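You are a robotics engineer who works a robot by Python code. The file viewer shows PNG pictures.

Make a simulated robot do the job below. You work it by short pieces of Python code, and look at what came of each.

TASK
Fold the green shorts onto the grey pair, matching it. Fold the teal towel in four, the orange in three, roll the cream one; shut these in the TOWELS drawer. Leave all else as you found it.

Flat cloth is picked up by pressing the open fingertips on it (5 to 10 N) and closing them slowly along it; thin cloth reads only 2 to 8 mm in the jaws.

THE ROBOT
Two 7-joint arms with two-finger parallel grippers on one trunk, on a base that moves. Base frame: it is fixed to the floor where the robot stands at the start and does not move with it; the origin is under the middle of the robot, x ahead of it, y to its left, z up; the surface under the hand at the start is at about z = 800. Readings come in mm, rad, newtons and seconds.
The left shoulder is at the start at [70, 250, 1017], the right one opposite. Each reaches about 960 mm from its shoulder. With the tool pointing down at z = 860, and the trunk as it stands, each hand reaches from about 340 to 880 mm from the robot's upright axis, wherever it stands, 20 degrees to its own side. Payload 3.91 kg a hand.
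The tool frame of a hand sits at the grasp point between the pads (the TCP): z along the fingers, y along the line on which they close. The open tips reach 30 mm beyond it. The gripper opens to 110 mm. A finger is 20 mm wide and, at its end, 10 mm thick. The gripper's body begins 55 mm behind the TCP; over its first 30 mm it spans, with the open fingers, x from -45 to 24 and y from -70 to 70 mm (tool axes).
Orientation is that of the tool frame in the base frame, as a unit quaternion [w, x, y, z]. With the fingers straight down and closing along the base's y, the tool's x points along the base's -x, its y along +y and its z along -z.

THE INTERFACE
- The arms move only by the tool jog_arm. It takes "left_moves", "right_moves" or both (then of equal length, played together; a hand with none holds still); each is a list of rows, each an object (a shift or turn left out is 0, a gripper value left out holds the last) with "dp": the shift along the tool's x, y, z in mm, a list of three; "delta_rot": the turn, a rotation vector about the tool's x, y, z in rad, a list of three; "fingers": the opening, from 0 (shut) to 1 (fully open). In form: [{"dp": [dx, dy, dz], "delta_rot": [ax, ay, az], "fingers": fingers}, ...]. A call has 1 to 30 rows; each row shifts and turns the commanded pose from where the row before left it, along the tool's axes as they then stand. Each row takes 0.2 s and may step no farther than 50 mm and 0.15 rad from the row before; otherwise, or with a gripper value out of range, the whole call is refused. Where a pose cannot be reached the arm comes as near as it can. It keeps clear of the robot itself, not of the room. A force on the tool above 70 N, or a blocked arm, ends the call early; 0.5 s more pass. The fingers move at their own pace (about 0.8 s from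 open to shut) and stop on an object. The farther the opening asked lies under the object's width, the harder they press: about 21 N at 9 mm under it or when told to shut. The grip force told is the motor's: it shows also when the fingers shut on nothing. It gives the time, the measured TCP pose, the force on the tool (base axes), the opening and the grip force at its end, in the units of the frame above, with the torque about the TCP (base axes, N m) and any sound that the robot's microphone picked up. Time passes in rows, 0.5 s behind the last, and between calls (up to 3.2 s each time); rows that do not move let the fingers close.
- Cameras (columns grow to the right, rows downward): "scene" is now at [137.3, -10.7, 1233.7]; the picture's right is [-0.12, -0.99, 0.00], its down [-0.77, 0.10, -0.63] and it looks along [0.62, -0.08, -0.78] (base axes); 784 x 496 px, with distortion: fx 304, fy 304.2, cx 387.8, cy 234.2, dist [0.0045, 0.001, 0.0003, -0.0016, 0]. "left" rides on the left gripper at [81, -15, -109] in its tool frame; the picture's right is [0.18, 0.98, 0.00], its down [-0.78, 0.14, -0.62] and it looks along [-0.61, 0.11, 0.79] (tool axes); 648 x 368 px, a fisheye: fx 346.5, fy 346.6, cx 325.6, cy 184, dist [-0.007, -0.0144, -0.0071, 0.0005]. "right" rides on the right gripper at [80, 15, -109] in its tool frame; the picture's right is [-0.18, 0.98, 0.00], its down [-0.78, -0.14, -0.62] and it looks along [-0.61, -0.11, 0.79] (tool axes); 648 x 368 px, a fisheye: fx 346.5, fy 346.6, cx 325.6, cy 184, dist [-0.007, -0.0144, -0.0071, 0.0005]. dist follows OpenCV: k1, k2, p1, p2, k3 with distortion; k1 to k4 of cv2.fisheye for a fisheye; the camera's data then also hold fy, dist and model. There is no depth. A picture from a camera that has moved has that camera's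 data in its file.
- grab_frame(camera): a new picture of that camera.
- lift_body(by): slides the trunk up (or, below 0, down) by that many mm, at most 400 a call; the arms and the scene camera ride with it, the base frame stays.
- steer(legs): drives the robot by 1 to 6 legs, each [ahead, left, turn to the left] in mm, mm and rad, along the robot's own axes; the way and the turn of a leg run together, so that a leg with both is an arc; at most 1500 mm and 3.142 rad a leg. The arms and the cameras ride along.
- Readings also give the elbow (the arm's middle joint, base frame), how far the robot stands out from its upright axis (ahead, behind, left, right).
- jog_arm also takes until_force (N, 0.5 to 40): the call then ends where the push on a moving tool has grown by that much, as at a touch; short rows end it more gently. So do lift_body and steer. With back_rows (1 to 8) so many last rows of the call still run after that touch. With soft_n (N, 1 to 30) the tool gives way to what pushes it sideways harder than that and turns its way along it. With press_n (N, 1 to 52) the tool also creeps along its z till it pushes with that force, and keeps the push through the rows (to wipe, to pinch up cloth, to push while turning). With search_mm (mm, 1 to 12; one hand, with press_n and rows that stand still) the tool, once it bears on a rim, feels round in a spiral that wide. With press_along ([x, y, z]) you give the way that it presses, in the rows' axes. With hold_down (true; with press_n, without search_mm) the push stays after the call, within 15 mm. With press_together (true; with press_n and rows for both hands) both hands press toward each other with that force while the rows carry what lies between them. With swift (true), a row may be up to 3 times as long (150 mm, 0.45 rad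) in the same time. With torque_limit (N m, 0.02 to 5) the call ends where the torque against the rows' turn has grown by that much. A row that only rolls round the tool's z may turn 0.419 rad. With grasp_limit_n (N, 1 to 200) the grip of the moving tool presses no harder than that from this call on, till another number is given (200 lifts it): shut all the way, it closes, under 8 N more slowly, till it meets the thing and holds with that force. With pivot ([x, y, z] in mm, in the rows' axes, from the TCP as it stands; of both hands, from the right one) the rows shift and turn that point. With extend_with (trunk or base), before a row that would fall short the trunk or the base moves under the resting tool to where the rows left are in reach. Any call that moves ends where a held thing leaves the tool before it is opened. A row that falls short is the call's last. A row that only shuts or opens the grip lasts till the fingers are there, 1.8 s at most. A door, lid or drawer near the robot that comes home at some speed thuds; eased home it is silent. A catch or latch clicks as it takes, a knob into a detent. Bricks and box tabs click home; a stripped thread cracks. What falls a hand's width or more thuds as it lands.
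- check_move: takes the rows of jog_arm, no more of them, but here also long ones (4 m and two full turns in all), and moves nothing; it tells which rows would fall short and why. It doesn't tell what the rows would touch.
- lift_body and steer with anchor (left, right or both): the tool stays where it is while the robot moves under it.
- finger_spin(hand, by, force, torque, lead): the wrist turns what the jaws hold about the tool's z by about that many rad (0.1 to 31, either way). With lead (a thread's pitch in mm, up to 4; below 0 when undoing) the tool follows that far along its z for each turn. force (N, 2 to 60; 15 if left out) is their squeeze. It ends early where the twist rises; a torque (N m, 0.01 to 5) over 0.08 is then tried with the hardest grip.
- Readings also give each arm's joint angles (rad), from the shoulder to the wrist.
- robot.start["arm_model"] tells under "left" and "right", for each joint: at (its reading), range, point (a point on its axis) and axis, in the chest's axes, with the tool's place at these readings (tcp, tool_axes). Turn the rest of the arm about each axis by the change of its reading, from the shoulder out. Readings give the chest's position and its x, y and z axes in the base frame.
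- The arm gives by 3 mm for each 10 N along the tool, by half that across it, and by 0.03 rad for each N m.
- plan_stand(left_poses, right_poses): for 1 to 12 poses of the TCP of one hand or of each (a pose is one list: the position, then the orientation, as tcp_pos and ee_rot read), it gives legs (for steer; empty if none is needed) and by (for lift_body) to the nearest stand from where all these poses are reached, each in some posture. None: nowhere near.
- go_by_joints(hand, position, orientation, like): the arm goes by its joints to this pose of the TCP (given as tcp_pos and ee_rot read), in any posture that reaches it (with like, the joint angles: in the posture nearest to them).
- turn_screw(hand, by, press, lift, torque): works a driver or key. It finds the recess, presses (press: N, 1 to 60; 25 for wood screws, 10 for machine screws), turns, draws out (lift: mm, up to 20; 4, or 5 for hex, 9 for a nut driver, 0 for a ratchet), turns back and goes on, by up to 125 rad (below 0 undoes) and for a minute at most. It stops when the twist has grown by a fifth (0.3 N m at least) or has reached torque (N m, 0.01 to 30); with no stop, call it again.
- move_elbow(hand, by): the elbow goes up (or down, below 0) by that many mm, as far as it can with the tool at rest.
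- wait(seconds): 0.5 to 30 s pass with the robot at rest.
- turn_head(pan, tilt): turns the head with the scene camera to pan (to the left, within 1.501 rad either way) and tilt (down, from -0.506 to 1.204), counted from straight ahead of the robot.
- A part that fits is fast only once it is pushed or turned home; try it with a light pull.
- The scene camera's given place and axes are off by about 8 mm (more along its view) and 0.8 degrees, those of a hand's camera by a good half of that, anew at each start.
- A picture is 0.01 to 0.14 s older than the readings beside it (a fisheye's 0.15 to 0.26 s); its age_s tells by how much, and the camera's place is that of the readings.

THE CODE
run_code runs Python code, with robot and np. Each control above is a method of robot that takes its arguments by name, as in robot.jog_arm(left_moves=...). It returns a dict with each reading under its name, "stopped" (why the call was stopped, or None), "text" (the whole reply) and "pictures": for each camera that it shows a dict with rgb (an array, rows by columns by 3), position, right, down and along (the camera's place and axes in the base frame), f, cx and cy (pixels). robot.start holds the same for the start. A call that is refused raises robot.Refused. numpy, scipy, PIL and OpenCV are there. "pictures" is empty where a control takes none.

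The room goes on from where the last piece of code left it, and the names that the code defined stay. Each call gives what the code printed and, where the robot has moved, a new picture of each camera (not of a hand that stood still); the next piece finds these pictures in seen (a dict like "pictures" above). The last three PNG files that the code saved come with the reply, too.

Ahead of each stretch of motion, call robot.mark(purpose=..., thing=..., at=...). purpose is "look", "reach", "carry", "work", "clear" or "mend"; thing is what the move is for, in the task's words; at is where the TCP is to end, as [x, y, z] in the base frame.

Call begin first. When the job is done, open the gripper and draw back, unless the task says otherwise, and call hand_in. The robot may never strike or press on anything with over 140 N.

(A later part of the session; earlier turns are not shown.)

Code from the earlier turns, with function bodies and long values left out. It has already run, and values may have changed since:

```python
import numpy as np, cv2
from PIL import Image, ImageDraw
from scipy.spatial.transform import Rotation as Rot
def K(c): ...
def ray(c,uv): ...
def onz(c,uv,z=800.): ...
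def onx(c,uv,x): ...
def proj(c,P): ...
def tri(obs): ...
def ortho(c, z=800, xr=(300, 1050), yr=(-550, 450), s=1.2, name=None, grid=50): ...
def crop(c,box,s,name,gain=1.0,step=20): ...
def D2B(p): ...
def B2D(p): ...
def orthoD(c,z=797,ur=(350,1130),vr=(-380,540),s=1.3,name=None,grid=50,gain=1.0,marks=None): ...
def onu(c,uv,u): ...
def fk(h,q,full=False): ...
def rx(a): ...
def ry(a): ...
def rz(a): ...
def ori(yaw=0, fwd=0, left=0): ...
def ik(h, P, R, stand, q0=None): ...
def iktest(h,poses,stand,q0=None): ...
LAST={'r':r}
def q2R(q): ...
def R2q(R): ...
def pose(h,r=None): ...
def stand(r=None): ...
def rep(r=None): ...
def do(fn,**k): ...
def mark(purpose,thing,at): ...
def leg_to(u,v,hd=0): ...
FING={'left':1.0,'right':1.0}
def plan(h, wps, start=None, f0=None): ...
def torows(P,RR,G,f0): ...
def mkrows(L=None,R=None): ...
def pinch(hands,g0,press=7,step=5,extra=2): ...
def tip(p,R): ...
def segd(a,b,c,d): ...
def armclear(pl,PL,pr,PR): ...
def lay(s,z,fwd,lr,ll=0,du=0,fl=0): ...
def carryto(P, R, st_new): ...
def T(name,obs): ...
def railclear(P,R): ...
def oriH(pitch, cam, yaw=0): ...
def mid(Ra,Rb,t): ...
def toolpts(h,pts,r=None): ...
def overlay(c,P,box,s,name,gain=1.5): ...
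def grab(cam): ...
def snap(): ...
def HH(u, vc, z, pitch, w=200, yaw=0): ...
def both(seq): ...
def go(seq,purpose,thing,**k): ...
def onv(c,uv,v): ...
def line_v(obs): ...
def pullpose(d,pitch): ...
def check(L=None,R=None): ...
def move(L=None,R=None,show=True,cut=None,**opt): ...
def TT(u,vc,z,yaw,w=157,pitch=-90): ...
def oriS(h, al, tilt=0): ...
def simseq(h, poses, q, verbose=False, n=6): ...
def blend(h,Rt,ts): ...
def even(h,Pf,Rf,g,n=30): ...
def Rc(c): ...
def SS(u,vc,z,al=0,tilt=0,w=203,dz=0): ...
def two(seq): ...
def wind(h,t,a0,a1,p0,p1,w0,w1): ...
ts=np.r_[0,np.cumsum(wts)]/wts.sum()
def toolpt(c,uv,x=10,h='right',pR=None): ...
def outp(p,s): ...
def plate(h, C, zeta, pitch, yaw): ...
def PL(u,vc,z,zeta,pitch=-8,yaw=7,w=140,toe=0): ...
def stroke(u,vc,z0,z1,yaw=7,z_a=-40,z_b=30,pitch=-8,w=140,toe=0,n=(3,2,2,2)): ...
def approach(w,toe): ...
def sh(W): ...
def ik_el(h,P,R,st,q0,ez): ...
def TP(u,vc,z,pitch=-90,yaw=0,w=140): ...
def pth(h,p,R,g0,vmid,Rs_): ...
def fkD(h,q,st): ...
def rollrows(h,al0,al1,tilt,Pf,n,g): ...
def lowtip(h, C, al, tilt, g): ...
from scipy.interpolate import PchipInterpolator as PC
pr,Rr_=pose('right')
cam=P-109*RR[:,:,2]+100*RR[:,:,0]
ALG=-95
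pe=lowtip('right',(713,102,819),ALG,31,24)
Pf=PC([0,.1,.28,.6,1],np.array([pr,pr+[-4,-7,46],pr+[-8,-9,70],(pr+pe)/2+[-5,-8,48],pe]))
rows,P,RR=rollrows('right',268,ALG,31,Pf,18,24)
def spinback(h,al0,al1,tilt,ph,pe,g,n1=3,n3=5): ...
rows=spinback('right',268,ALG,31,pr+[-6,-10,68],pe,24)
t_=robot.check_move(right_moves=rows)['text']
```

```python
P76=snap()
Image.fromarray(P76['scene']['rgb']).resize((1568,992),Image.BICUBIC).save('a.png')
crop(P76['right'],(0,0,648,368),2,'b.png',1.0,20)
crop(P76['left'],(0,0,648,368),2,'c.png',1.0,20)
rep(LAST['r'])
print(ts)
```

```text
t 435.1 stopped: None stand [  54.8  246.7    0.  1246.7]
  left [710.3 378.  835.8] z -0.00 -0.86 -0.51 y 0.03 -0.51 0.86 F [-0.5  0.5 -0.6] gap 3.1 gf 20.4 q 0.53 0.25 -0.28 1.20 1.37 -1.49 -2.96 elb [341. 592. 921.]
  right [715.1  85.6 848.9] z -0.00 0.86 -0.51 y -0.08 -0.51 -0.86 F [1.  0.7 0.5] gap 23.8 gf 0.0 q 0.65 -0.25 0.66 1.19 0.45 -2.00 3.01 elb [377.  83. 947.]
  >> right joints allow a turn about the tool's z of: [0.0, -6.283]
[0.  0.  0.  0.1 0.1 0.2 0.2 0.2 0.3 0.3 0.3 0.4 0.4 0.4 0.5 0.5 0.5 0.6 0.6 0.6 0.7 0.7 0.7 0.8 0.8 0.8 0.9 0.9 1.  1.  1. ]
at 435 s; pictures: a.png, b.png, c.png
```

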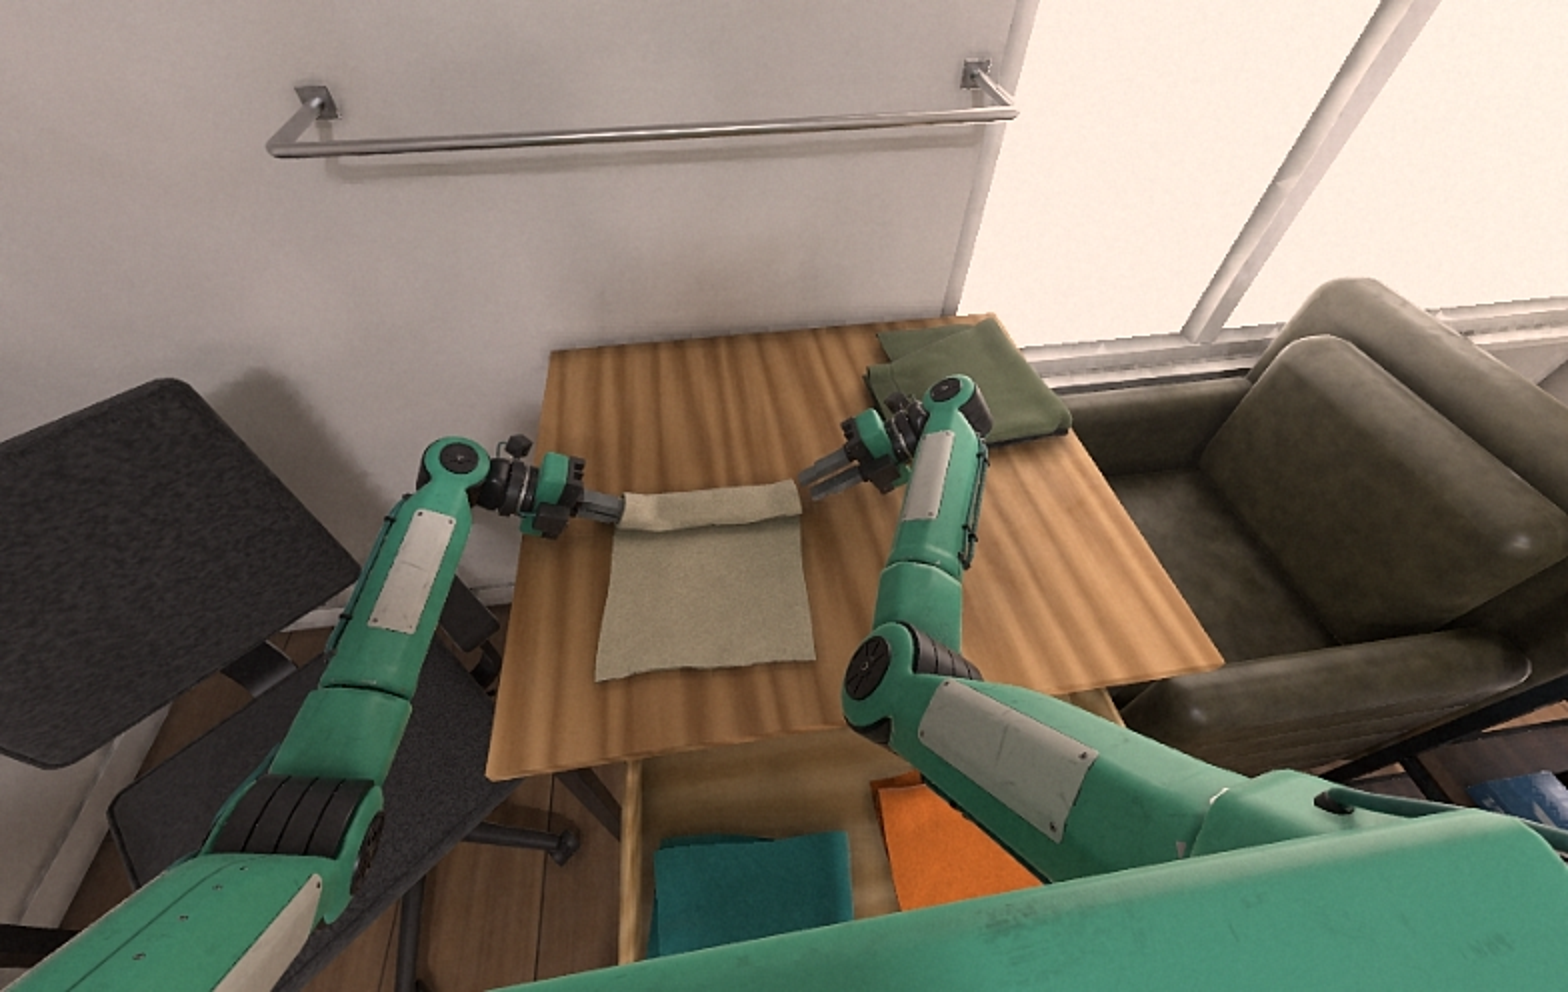

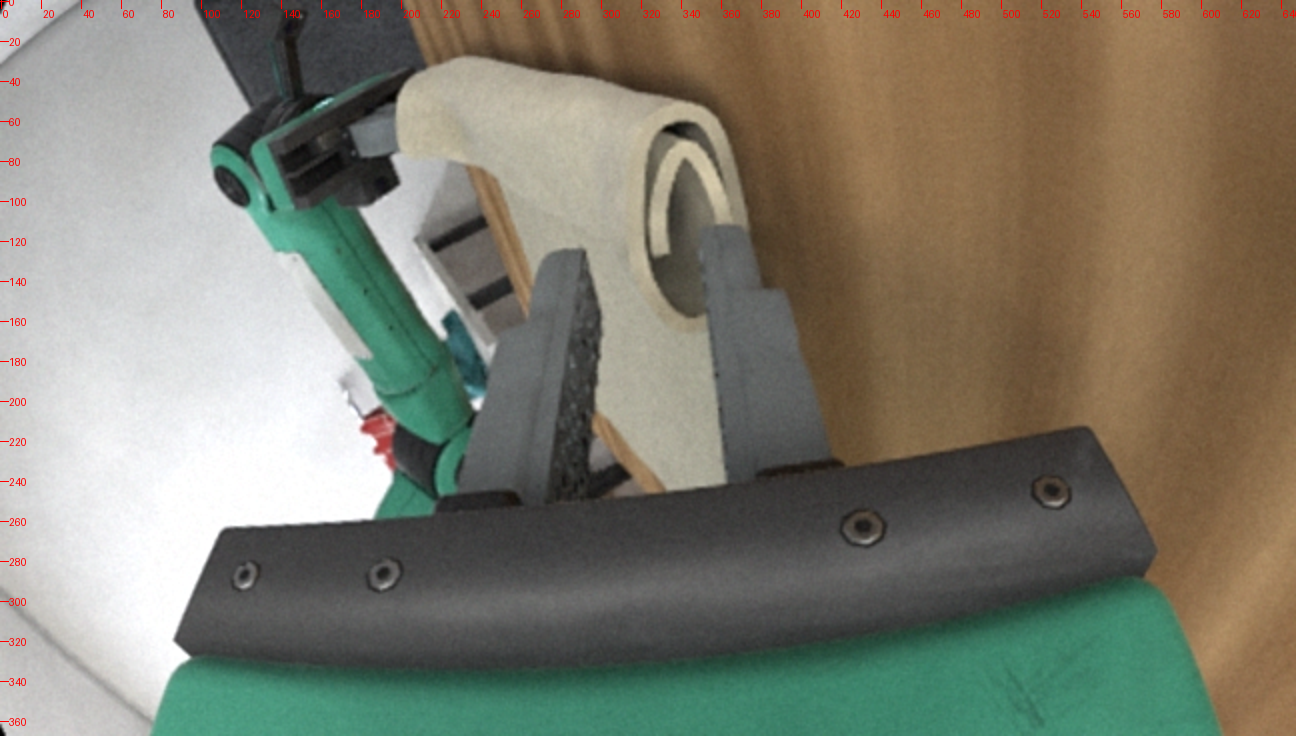

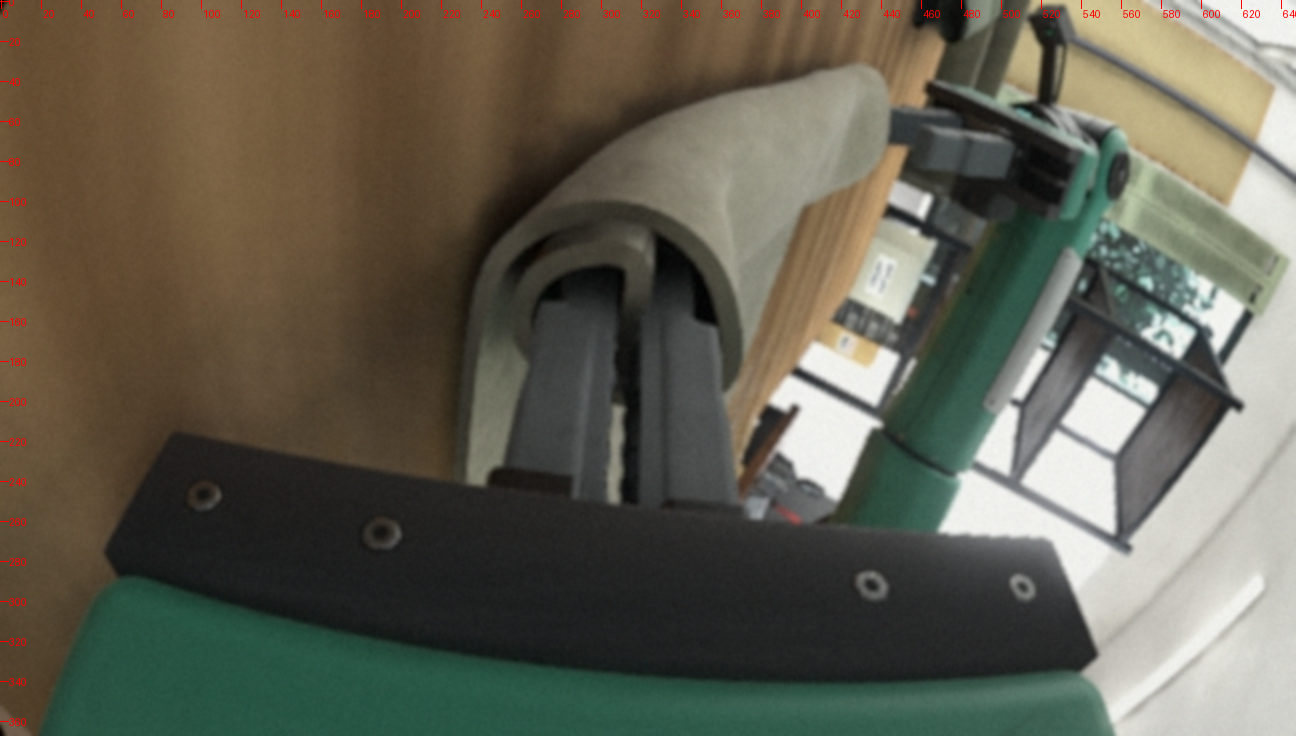

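```python
c=P76['right']
for v in (118,122,126):
    print(v); print(onv(c,[(345,120),(334,110),(358,110),(346,158),(342,79),(329,127),(315,110),(340,50)],v).round(1))
# fingertip corners as seen
p,R=pose('right');up=R[:,1]*np.sign(R[2,1]);g=23.8
for s in (-1,1):
    for t in (0,11):
        X=p+30*R[:,2]-(g/2+t)*up+s*10*R[:,0]
        print('low',s,t,X.round(1),proj(c,D2B(X)).round(1))
for s in (1,):
    for t in (0,11):
        X=p+30*R[:,2]+(g/2+t)*up+s*10*R[:,0]
        print('up',s,t,X.round(1),proj(c,D2B(X)).round(1))
crop(c,(240,30,420,200),6,'b.png',1.0,10)
orthoD(P76['scene'],z=815,ur=(430,830),vr=(50,450),s=2.5,name='a.png');
```

```text
118
[[716.7 118.  818.3]
 [724.4 118.  822.6]
 [718.3 118.  809.8]
 [696.3 118.  823.4]
 [737.3 118.  814.2]
 [717.4 118.  827.6]
 [728.9 118.  831.9]
 [751.  118.  811.3]]
122
[[714.4 122.  816.3]
 [722.3 122.  820.7]
 [716.1 122.  807.6]
 [693.4 122.  821.5]
 [735.6 122.  812.1]
 [715.1 122.  825.9]
 [727.  122.  830.3]
 [749.7 122.  809.1]]
126
[[712.1 126.  814.3]
 [720.2 126.  818.8]
 [713.8 126.  805.3]
 [690.5 126.  819.6]
 [733.9 126.  809.9]
 [712.8 126.  824.1]
 [725.  126.  828.7]
 [748.4 126.  806.8]]
low -1 0 [704.1 105.7 824. ] [[355.1 154.9]]
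low -1 11 [703.3 100.1 814.6] [[377.8 151.6]]
low 1 0 [724.1 104.9 822.7] [[349.2 118.1]]
low 1 11 [723.2  99.3 813.2] [[373.5 114.6]]
up 1 0 [726.  117.1 843. ] [[297.2 126.4]]
up 1 11 [726.9 122.7 852.4] [[273.9 130.5]]
at 435 s; pictures: b.png, a.png
```

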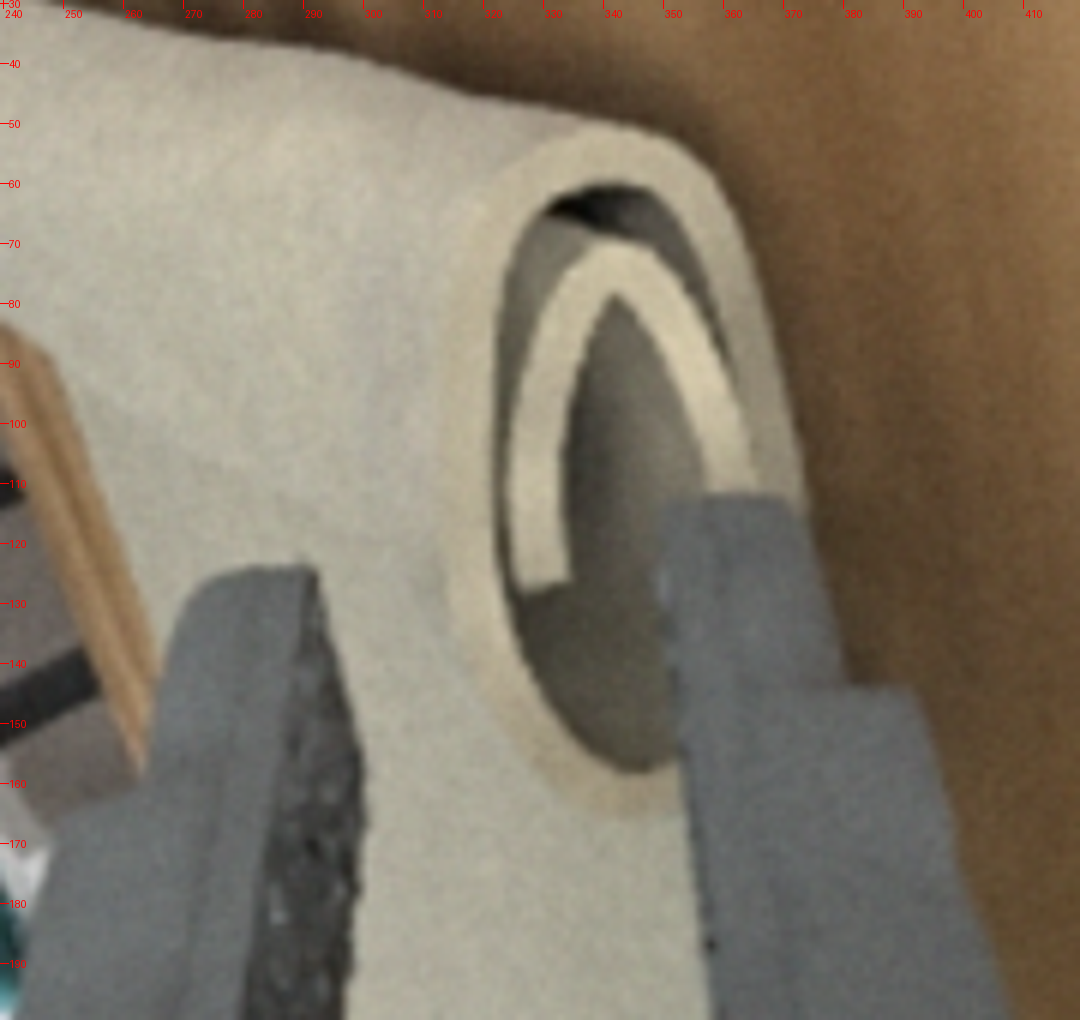

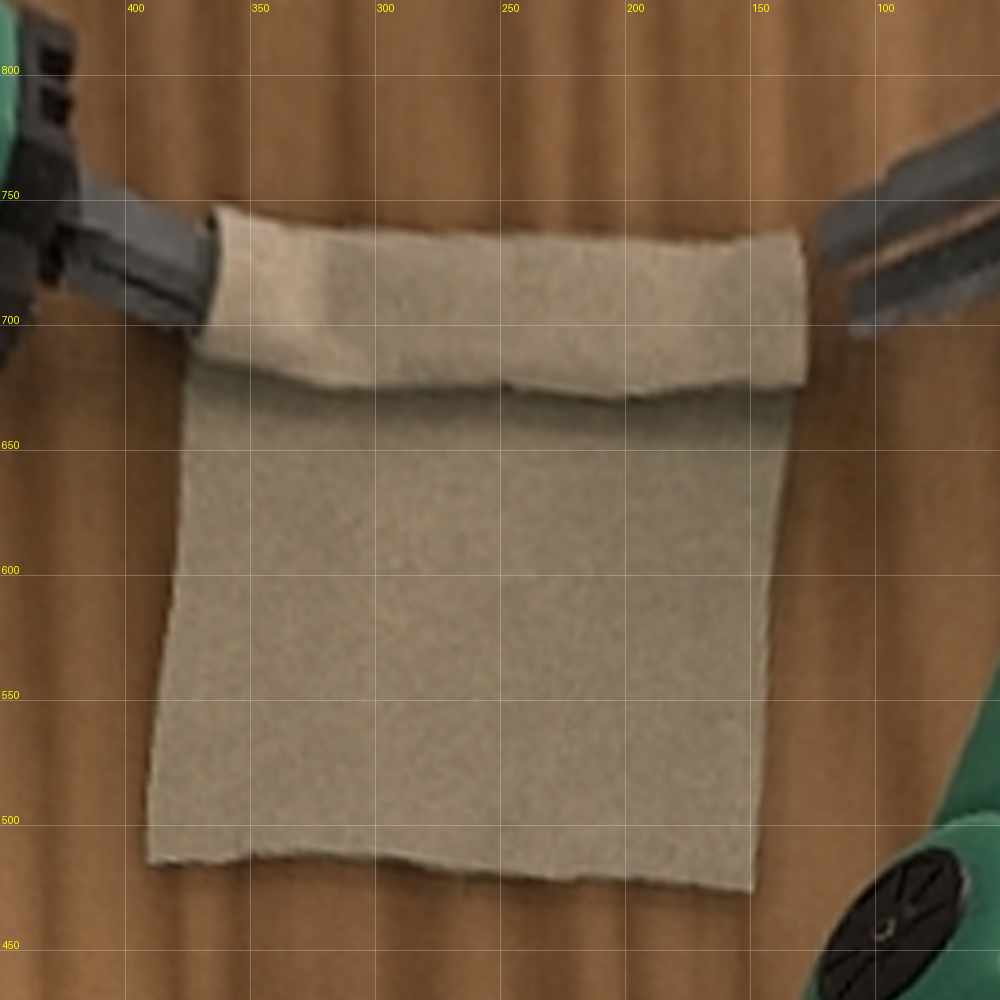

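```python
R=oriS('right',-95,31)
Cs=[(711,117,816),(711,126,817.5),(711,135,820),(711,146,825)]
W=[(3,lowtip('right',Cs[0],-95,31,24),R,None),(2,lowtip('right',Cs[1],-95,31,24),R,None),(2,lowtip('right',Cs[2],-95,31,24),R,None),(3,lowtip('right',Cs[3],-95,31,24),R,None)]
r=check(R=W)
if 'every row' in r['text']:
    mark('reach','cream towel: core of the roll, right end',W[-1][1])
    move(R=W)
    P77=snap()
    crop(P77['right'],(200,0,480,260),4,'b.png',1.0,20)
    orthoD(P77['scene'],z=815,ur=(430,830),vr=(50,450),s=2.5,name='a.png');
```

```text
check(10 rows): right hand would fall short: row 3, 4, 5, 6, 7, 8, 9 (row 3: the arm would meet the robot's body; short by 6.0 mm and 0.0 rad; another posture of the arm reaches the last pose; with extend_with the robot looks for a place from which the rows are in reach)
at 435 s; pictures: scene
```

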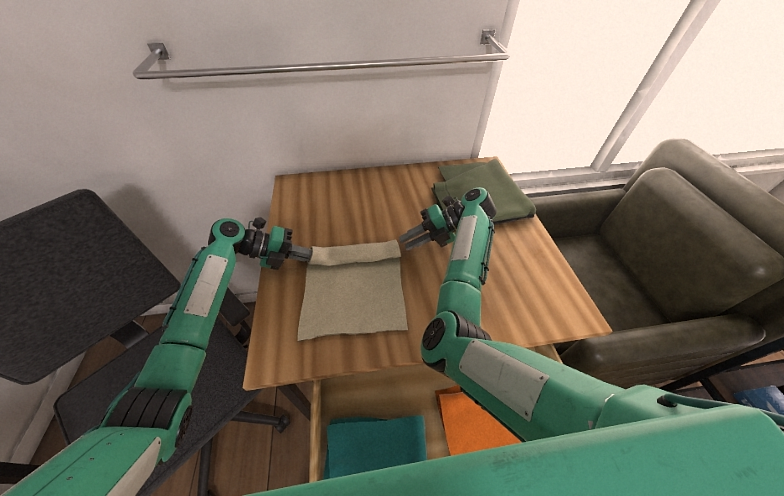

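```python
print([l for l in LAST['r']['text'].split('\n') if l.startswith(('trunk','chest'))])
def insW(h,al,Cs,g=24,ns=(3,2,2,3)):
    R=oriS(h,al,31);return [(n,lowtip(h,C,al,31,g),R,None) for n,C in zip(ns,Cs)]
for al in (-92,-90,-88,-86,-84):
    print(al,end=' ');r=check(R=insW('right',al,Cs))
```

```text
['trunk travel left (down, up): [-682.0, 258.0]', 'chest position: [124.9, 223.3, 1246.7]', 'chest axes: [[0.9653, -0.2611, -0.0042], [0.2611, 0.9653, -0.0005], [0.0041, -0.0006, 1.0]]']
-92 check(10 rows): right hand would fall short: row 5, 6, 7, 8, 9 (row 5: the arm would meet the robot's body; short by 3.0 mm and 0.0 rad; another posture of the arm reaches the last pose; with extend_with the robot looks for a place from which the rows are in reach)
-90 check(10 rows): right hand would fall short: row 8, 9 (row 8: the arm would meet the robot's body; short by 5.0 mm and 0.0 rad; another posture of the arm reaches the last pose; with extend_with the robot looks for a place from which the rows are in reach)
-88 check(10 rows): every row is in reach
-86 check(10 rows): every row is in reach
-84 check(10 rows): every row is in reach
at 435 s; pictures: scene
```

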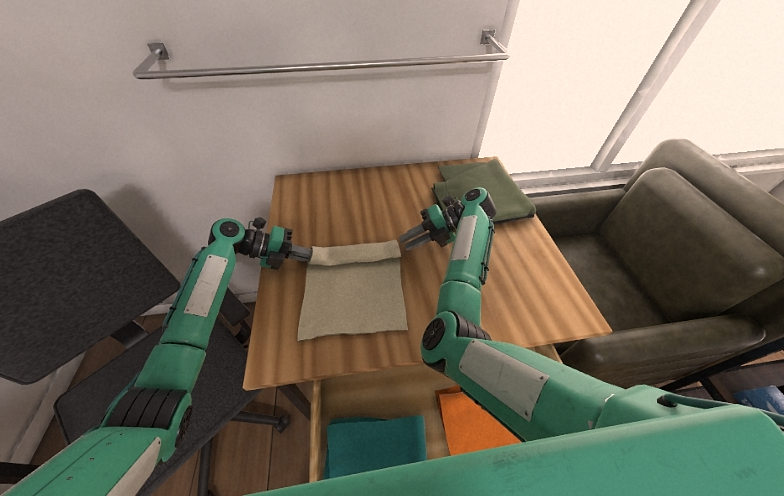

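```python
als=(-92,-90,-88,-86)
W=[(n,lowtip('right',C,al,31,24),oriS('right',al,31),None) for n,C,al in zip((3,2,2,3),Cs,als)]
r=check(R=W)
if 'every row' in r['text']:
    mark('reach','cream towel: core of the roll, right end',W[-1][1])
    move(R=W)
    P77=snap()
    crop(P77['right'],(200,0,480,260),4,'b.png',1.0,20)
    orthoD(P77['scene'],z=815,ur=(430,830),vr=(50,450),s=2.5,name='a.png');
```

```text
check(10 rows): every row is in reach
t 437.4 stopped: None stand [  54.8  246.8    0.  1247.3]
  left [710.2 378.1 835.9] z -0.00 -0.86 -0.51 y 0.03 -0.51 0.86 F [-0.4  0.5 -0.6] gap 3.1 gf 21.2 q 0.53 0.25 -0.28 1.19 1.37 -1.48 -2.96 elb [341. 591. 922.]
  right [709.9 130.2 856.3] z -0.00 0.85 -0.52 y 0.07 -0.52 -0.85 F [0.7 0.3 0.6] gap 23.8 gf 0.0 q 0.57 -0.22 0.43 1.25 0.63 -1.92 3.02 elb [354.  78. 927.]
  >> right joints allow a turn about the tool's z of: [0.0, -6.283]
at 437 s; pictures: scene, right, b.png, a.png
```

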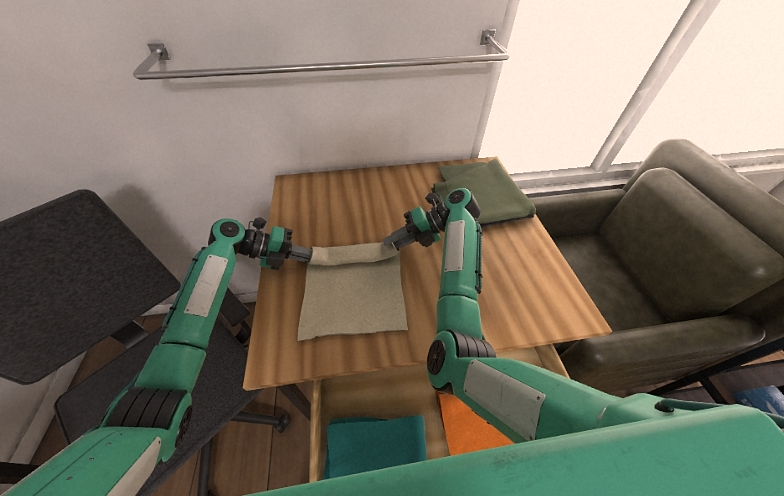

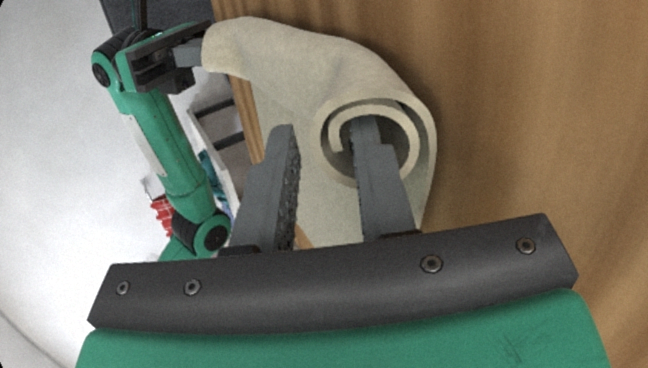

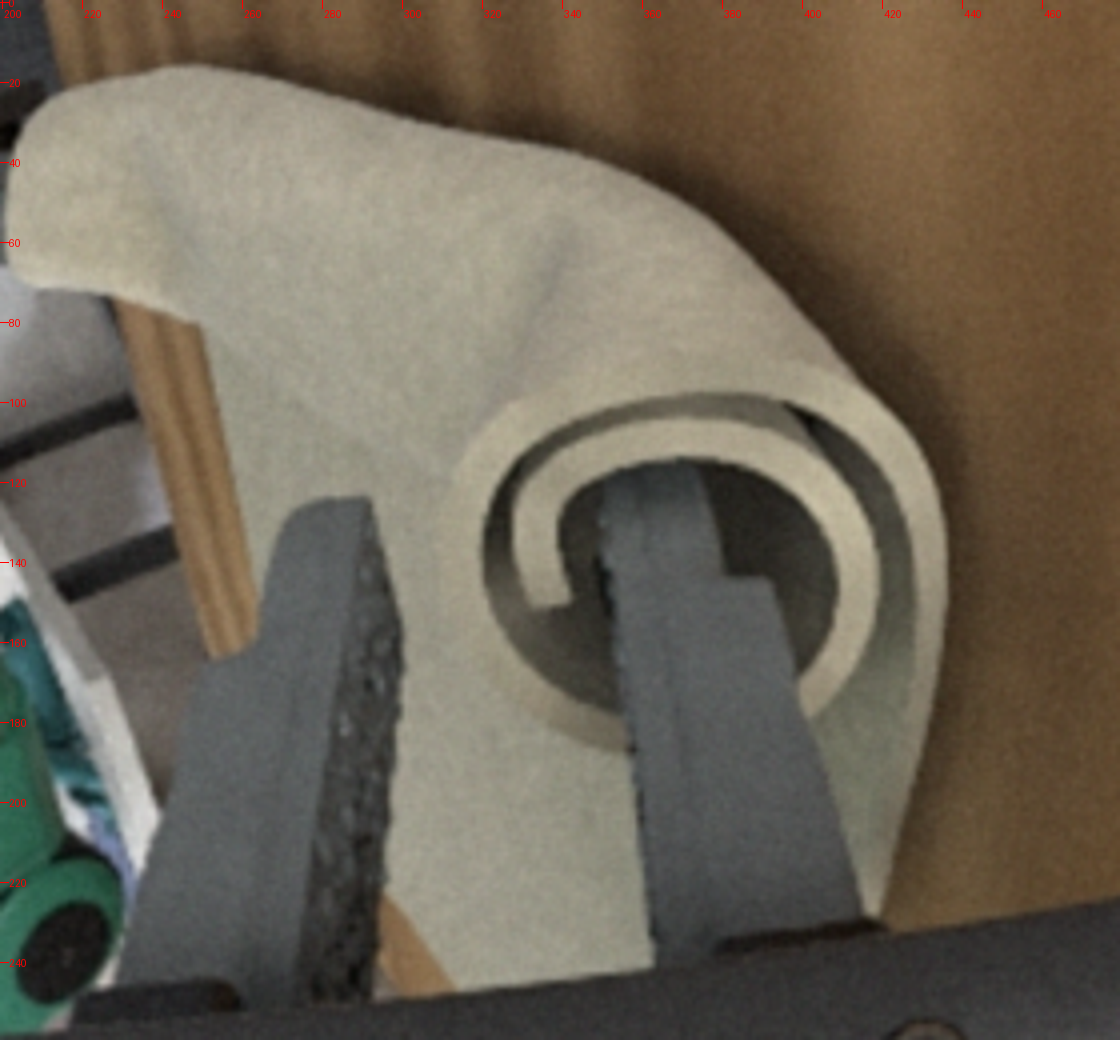

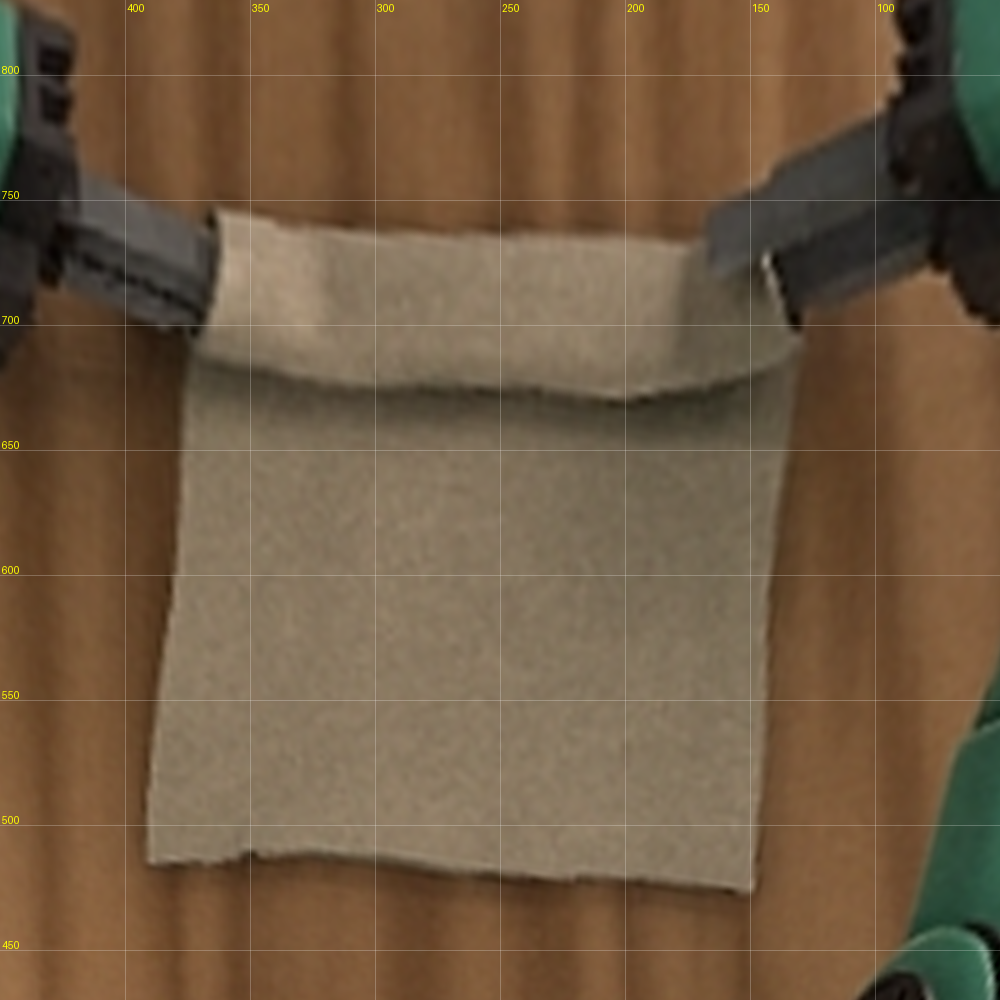

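```python
def toolz(c,h,uv,zt):
    p,R=pose(h);d=B2D(ray(c,uv))@R;o=R.T@(B2D(c['position'])-p)
    return o+d*((zt-o[2])/d[:,2])[:,None]
c=P77['right']
for zt in (5,10,15,20,25):
    print(zt,toolz(c,'right',[(372,114),(357,179),(339,135),(409,145),(313,140),(436,140),(380,90)],zt)[:,:2].round(1).tolist())
print('tip corners',toolz(c,'right',[(351,116),(372,114)],30).round(1))
crop(P77['left'],(340,0,560,160),5,'c.png',1.2,20)
crop(P77['scene'],(340,200,450,290),9,'a.png',1.2,10)
```

```text
5 [[23.0, 20.9], [-5.7, 11.7], [16.3, 7.6], [7.3, 34.0], [15.8, -2.5], [8.0, 45.1], [32.1, 24.8]]
10 [[20.5, 21.2], [-9.5, 11.5], [13.4, 7.3], [4.1, 34.9], [13.0, -3.3], [4.8, 46.4], [30.0, 25.3]]
15 [[17.9, 21.5], [-13.3, 11.4], [10.5, 7.0], [0.8, 35.7], [10.1, -4.0], [1.5, 47.8], [27.8, 25.8]]
20 [[15.3, 21.8], [-17.1, 11.3], [7.7, 6.7], [-2.4, 36.6], [7.2, -4.7], [-1.7, 49.1], [25.6, 26.2]]
25 [[12.8, 22.1], [-21.0, 11.2], [4.8, 6.4], [-5.7, 37.5], [4.3, -5.5], [-4.9, 50.5], [23.5, 26.7]]
tip corners [[10.7 12.9 30. ]
 [10.2 22.4 30. ]]
at 437 s; pictures: c.png, a.png
```

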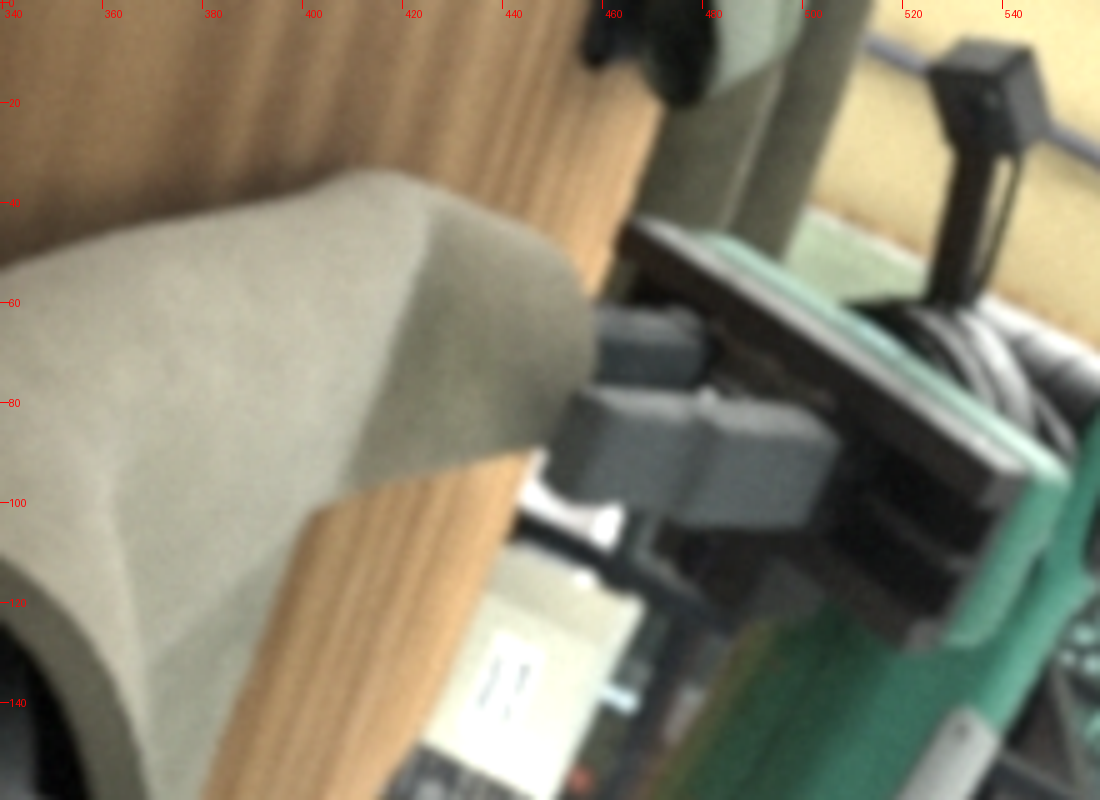

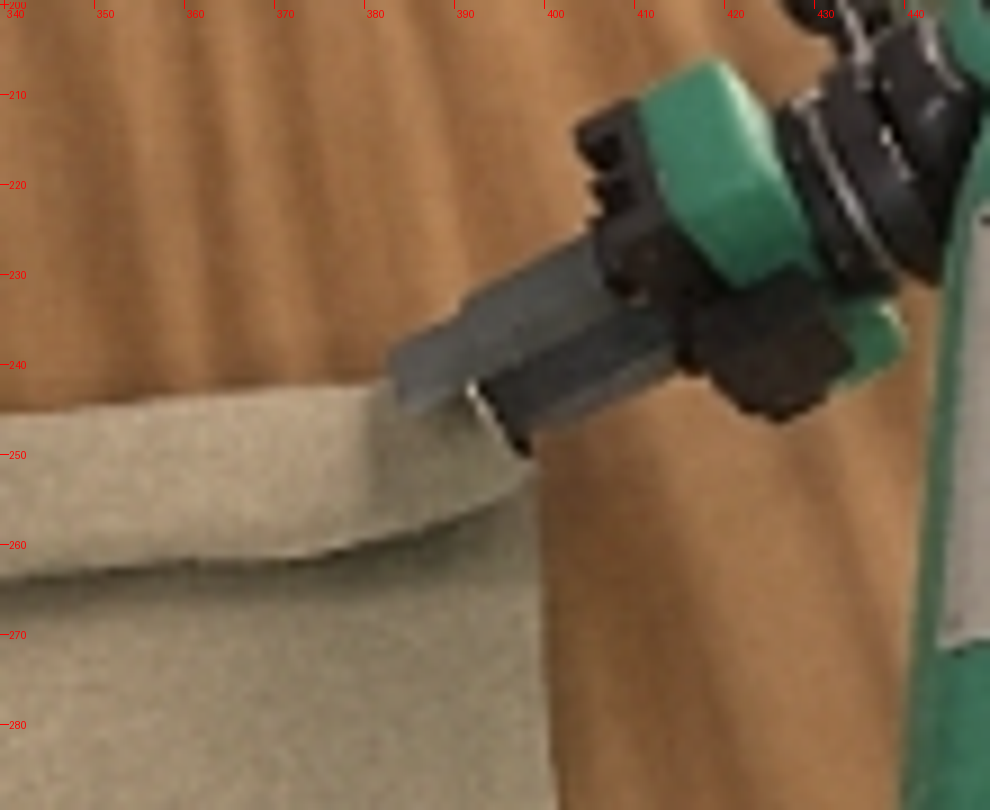

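```python
p,R=pose('right');R=oriS('right',-85,31);up=R[:,1]*np.sign(R[2,1])
W=[(3,p+9*R[:,2]-1*up,R,24),(3,p+9*R[:,2]-6*up,R,10),(2,p+9*R[:,2]-8*up,R,0),(3,None,None,0)]
r=check(R=W)
if 'every row' in r['text']:
    mark('reach','cream towel: core of the roll, right end',W[2][1])
    move(R=W)
    P78=snap()
    crop(P78['right'],(200,0,480,260),4,'b.png',1.0,20)
    orthoD(P78['scene'],z=815,ur=(430,830),vr=(50,450),s=2.5,name='a.png');
```

```text
check(11 rows): every row is in reach
t 444.6 stopped: None stand [  54.8  246.8    0.  1247.2]
  left [710.2 378.  835.8] z -0.00 -0.86 -0.51 y 0.03 -0.51 0.86 F [-0.3  0.5 -0.6] gap 3.1 gf 21.1 q 0.53 0.25 -0.28 1.19 1.37 -1.48 -2.96 elb [341. 591. 922.]
  right [710.4 133.4 844.6] z -0.00 0.86 -0.51 y 0.09 -0.51 -0.86 F [0.7 0.4 0.6] gap 6.2 gf 5.4 q 0.56 -0.22 0.43 1.22 0.64 -1.89 2.97 elb [352.  76. 926.]
  >> right joints allow a turn about the tool's z of: [0.0, -6.109]
at 445 s; pictures: scene, right, b.png, a.png
```

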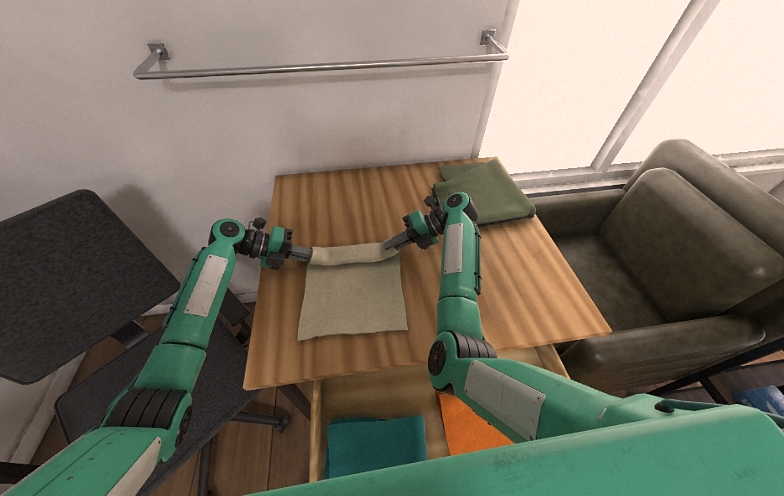

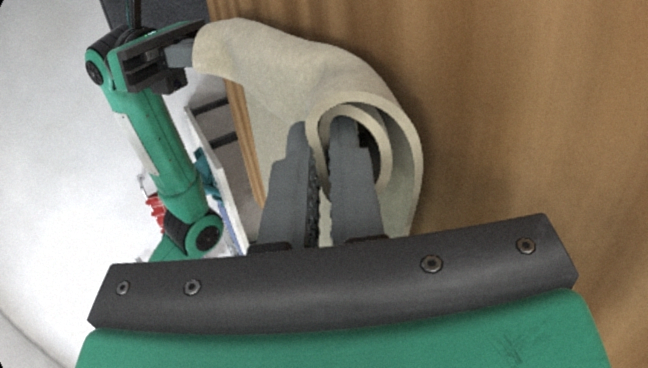

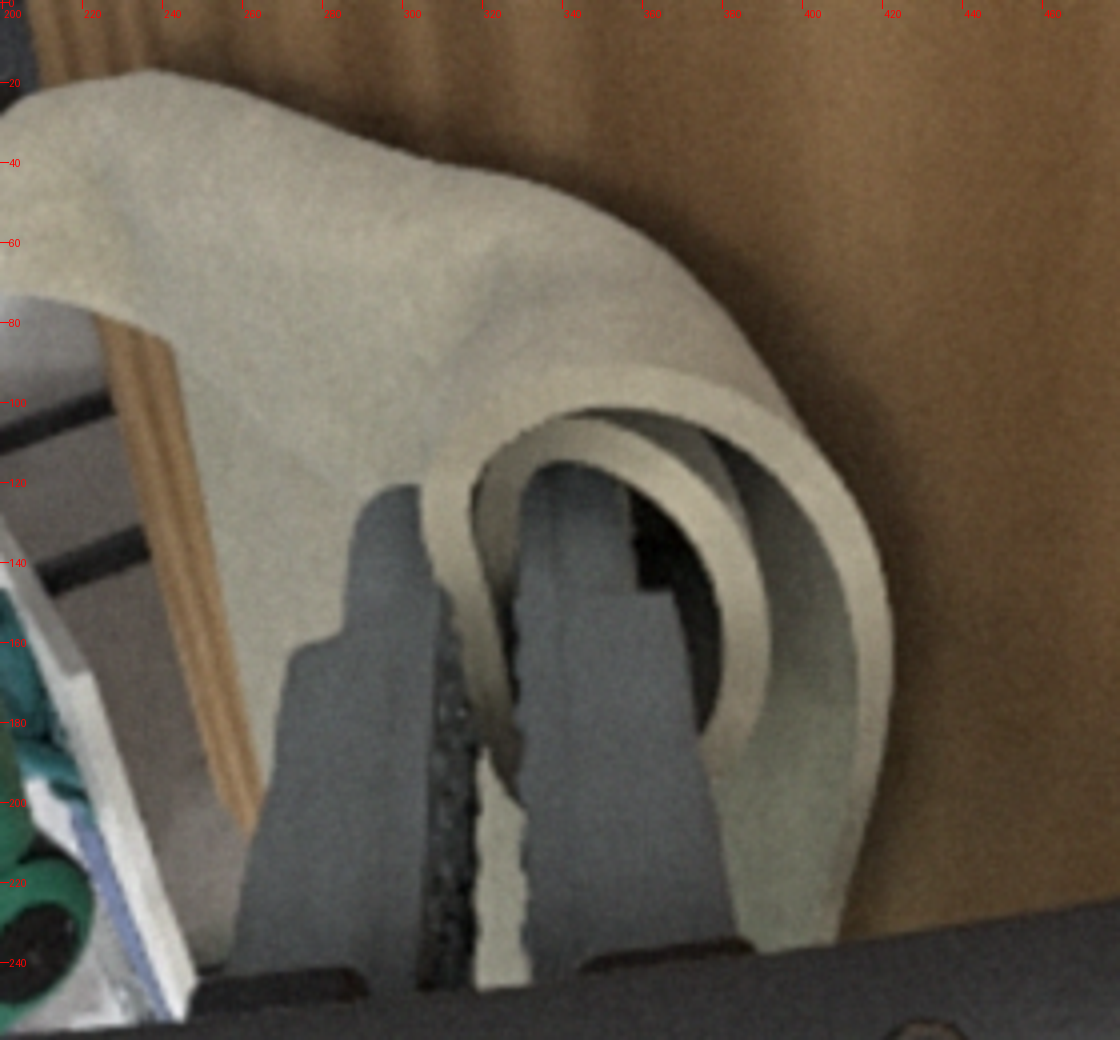

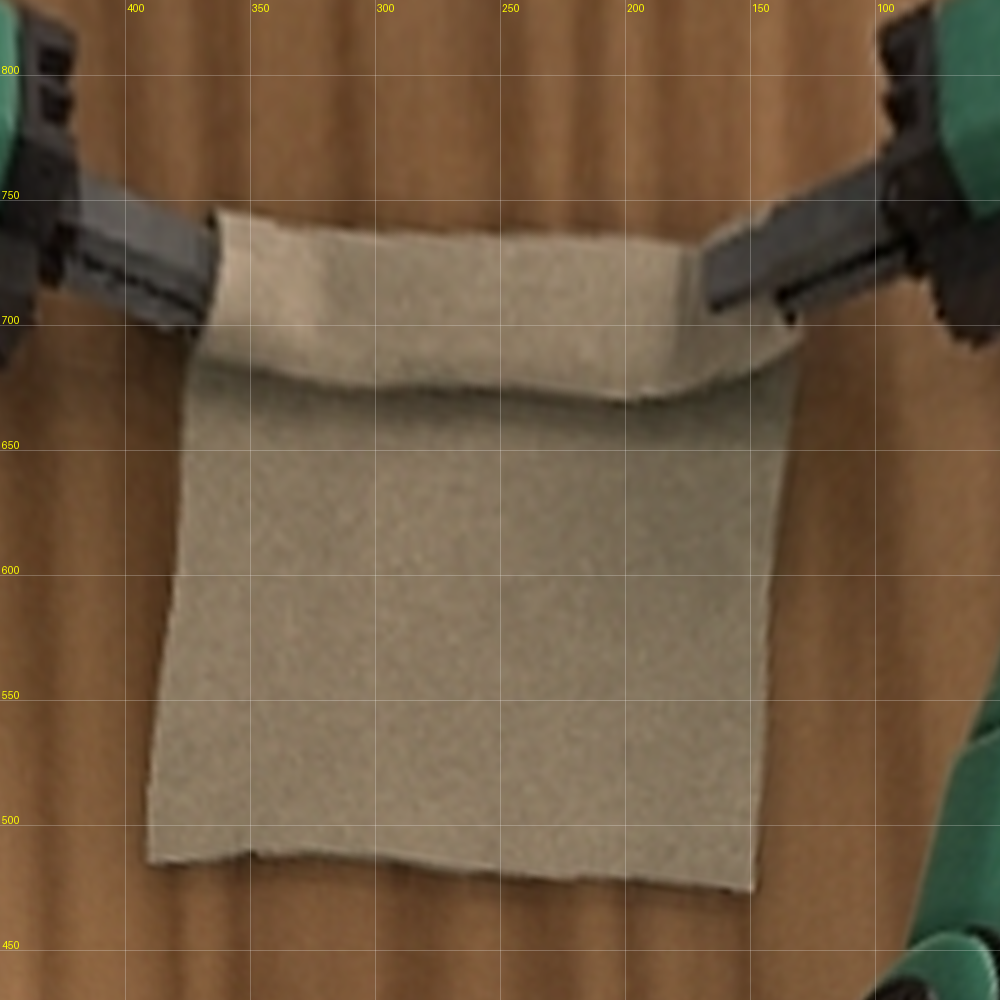

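```python
r=do('wait',seconds=0.5);rep(r);print(FING)
```

```text
t 445.1 stopped: None stand [  54.8  246.8    0.  1247.2]
  left [710.2 378.  835.8] z -0.00 -0.86 -0.51 y 0.03 -0.51 0.86 F [-0.4  0.5 -0.6] gap 3.1 gf 20.9 q 0.53 0.25 -0.28 1.19 1.37 -1.48 -2.96 elb [341. 591. 922.]
  right [710.4 133.4 844.6] z -0.00 0.86 -0.51 y 0.09 -0.51 -0.86 F [0.9 0.4 0.5] gap 6.2 gf 5.4 q 0.56 -0.22 0.43 1.22 0.64 -1.89 2.97 elb [352.  76. 926.]
{'left': 0.0, 'right': 0.0}
at 445 s; pictures: scene
```

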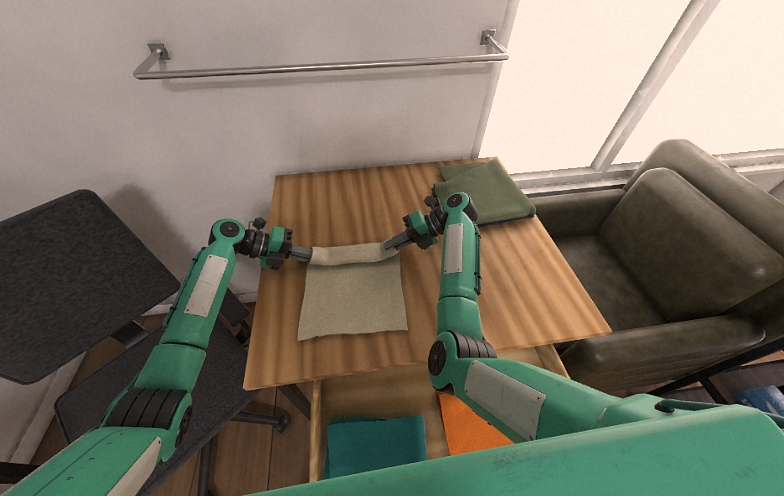

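```python
r=do('jog_arm',right_moves=[{'fingers':0.0}],grasp_limit_n=200);rep(r)
if r['right_grasp_force']>15:
    p,R=pose('left');R=oriS('left',268,31)
    W=[(1,None,None,7.5),(2,None,None,7.5),(3,p+[0,14,3],R,7.5),(4,p+[0,42,5],R,7.5)]
    r=check(L=W)
    if 'every row' in r['text']:
        mark('clear','cream towel: left end, to take a new turn',W[-1][1])
        move(L=W)
        P79=snap()
        crop(P79['left'],(170,0,450,260),4,'b.png',1.2,20)
        orthoD(P79['scene'],z=815,ur=(430,830),vr=(50,450),s=2.5,name='a.png');
```

```text
t 445.4 stopped: None stand [  54.8  246.8    0.  1247.2]
  left [710.2 378.  835.8] z -0.00 -0.86 -0.51 y 0.03 -0.51 0.86 F [-0.5  0.6 -0.6] gap 3.1 gf 20.5 q 0.53 0.25 -0.28 1.19 1.37 -1.48 -2.96 elb [341. 591. 922.]
  right [710.4 133.4 844.6] z -0.00 0.86 -0.51 y 0.09 -0.51 -0.86 F [0.7 0.3 0.5] gap 6.2 gf 5.1 q 0.56 -0.22 0.43 1.22 0.64 -1.89 2.97 elb [352.  76. 926.]
  >> right joints allow a turn about the tool's z of: [0.0, -6.109]
at 445 s; pictures: scene
```

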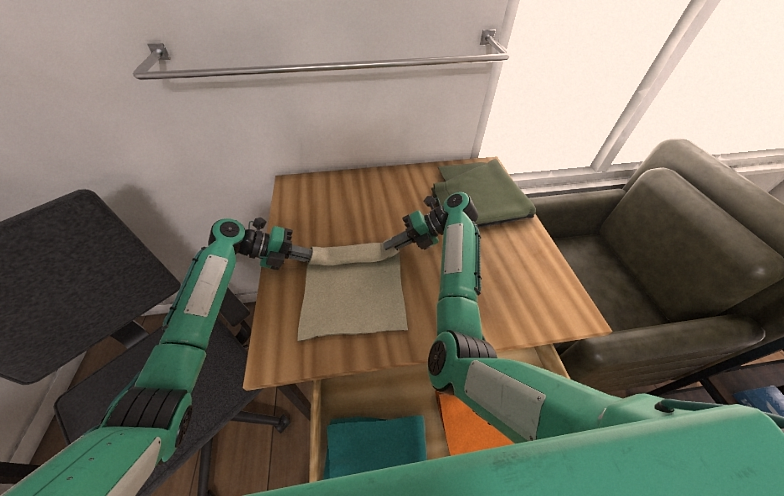

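```python
r=do('jog_arm',right_moves=[{'fingers':0.085},{'fingers':0.0}]);rep(r)
if r['right_grasp_force']>15:
    p,R=pose('left');R=oriS('left',268,31)
    W=[(1,None,None,7.5),(2,None,None,7.5),(3,p+[0,14,3],R,7.5),(4,p+[0,42,5],R,7.5)]
    r=check(L=W)
    if 'every row' in r['text']:
        mark('clear','cream towel: left end, to take a new turn',W[-1][1])
        move(L=W)
        P79=snap()
        crop(P79['left'],(170,0,450,260),4,'b.png',1.2,20)
        orthoD(P79['scene'],z=815,ur=(430,830),vr=(50,450),s=2.5,name='a.png');
```

```text
t 446.6 stopped: None stand [  54.8  246.8    0.  1247.2]
  left [710.3 378.  835.7] z -0.00 -0.86 -0.51 y 0.03 -0.51 0.86 F [-0.5  0.6 -0.7] gap 3.1 gf 21.1 q 0.53 0.25 -0.28 1.19 1.37 -1.48 -2.96 elb [341. 591. 922.]
  right [711.4 133.4 844.5] z 0.00 0.86 -0.51 y 0.09 -0.51 -0.85 F [0.9 0.4 0.4] gap 4.8 gf 20.9 q 0.56 -0.22 0.43 1.22 0.63 -1.89 2.97 elb [352.  76. 926.]
  >> right joints allow a turn about the tool's z of: [0.0, -6.109]
check(10 rows): every row is in reach
t 449.6 stopped: None stand [  54.8  246.8    0.  1247.3]
  left [709.9 419.7 840.4] z 0.00 -0.86 -0.51 y 0.04 -0.51 0.86 F [ 0.   0.6 -0.6] gap 6.7 gf 0.1 q 0.53 0.30 -0.24 1.19 1.41 -1.52 -2.98 elb [337. 613. 926.]
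  right [711.1 133.7 844.3] z 0.00 0.86 -0.51 y 0.09 -0.51 -0.85 F [0.9 0.9 0.4] gap 4.8 gf 20.9 q 0.56 -0.22 0.43 1.22 0.63 -1.89 2.97 elb [352.  76. 926.]
  >> left joints allow a turn about the tool's z of: [0.0, -6.283]
at 450 s; pictures: scene, left, b.png, a.png
```

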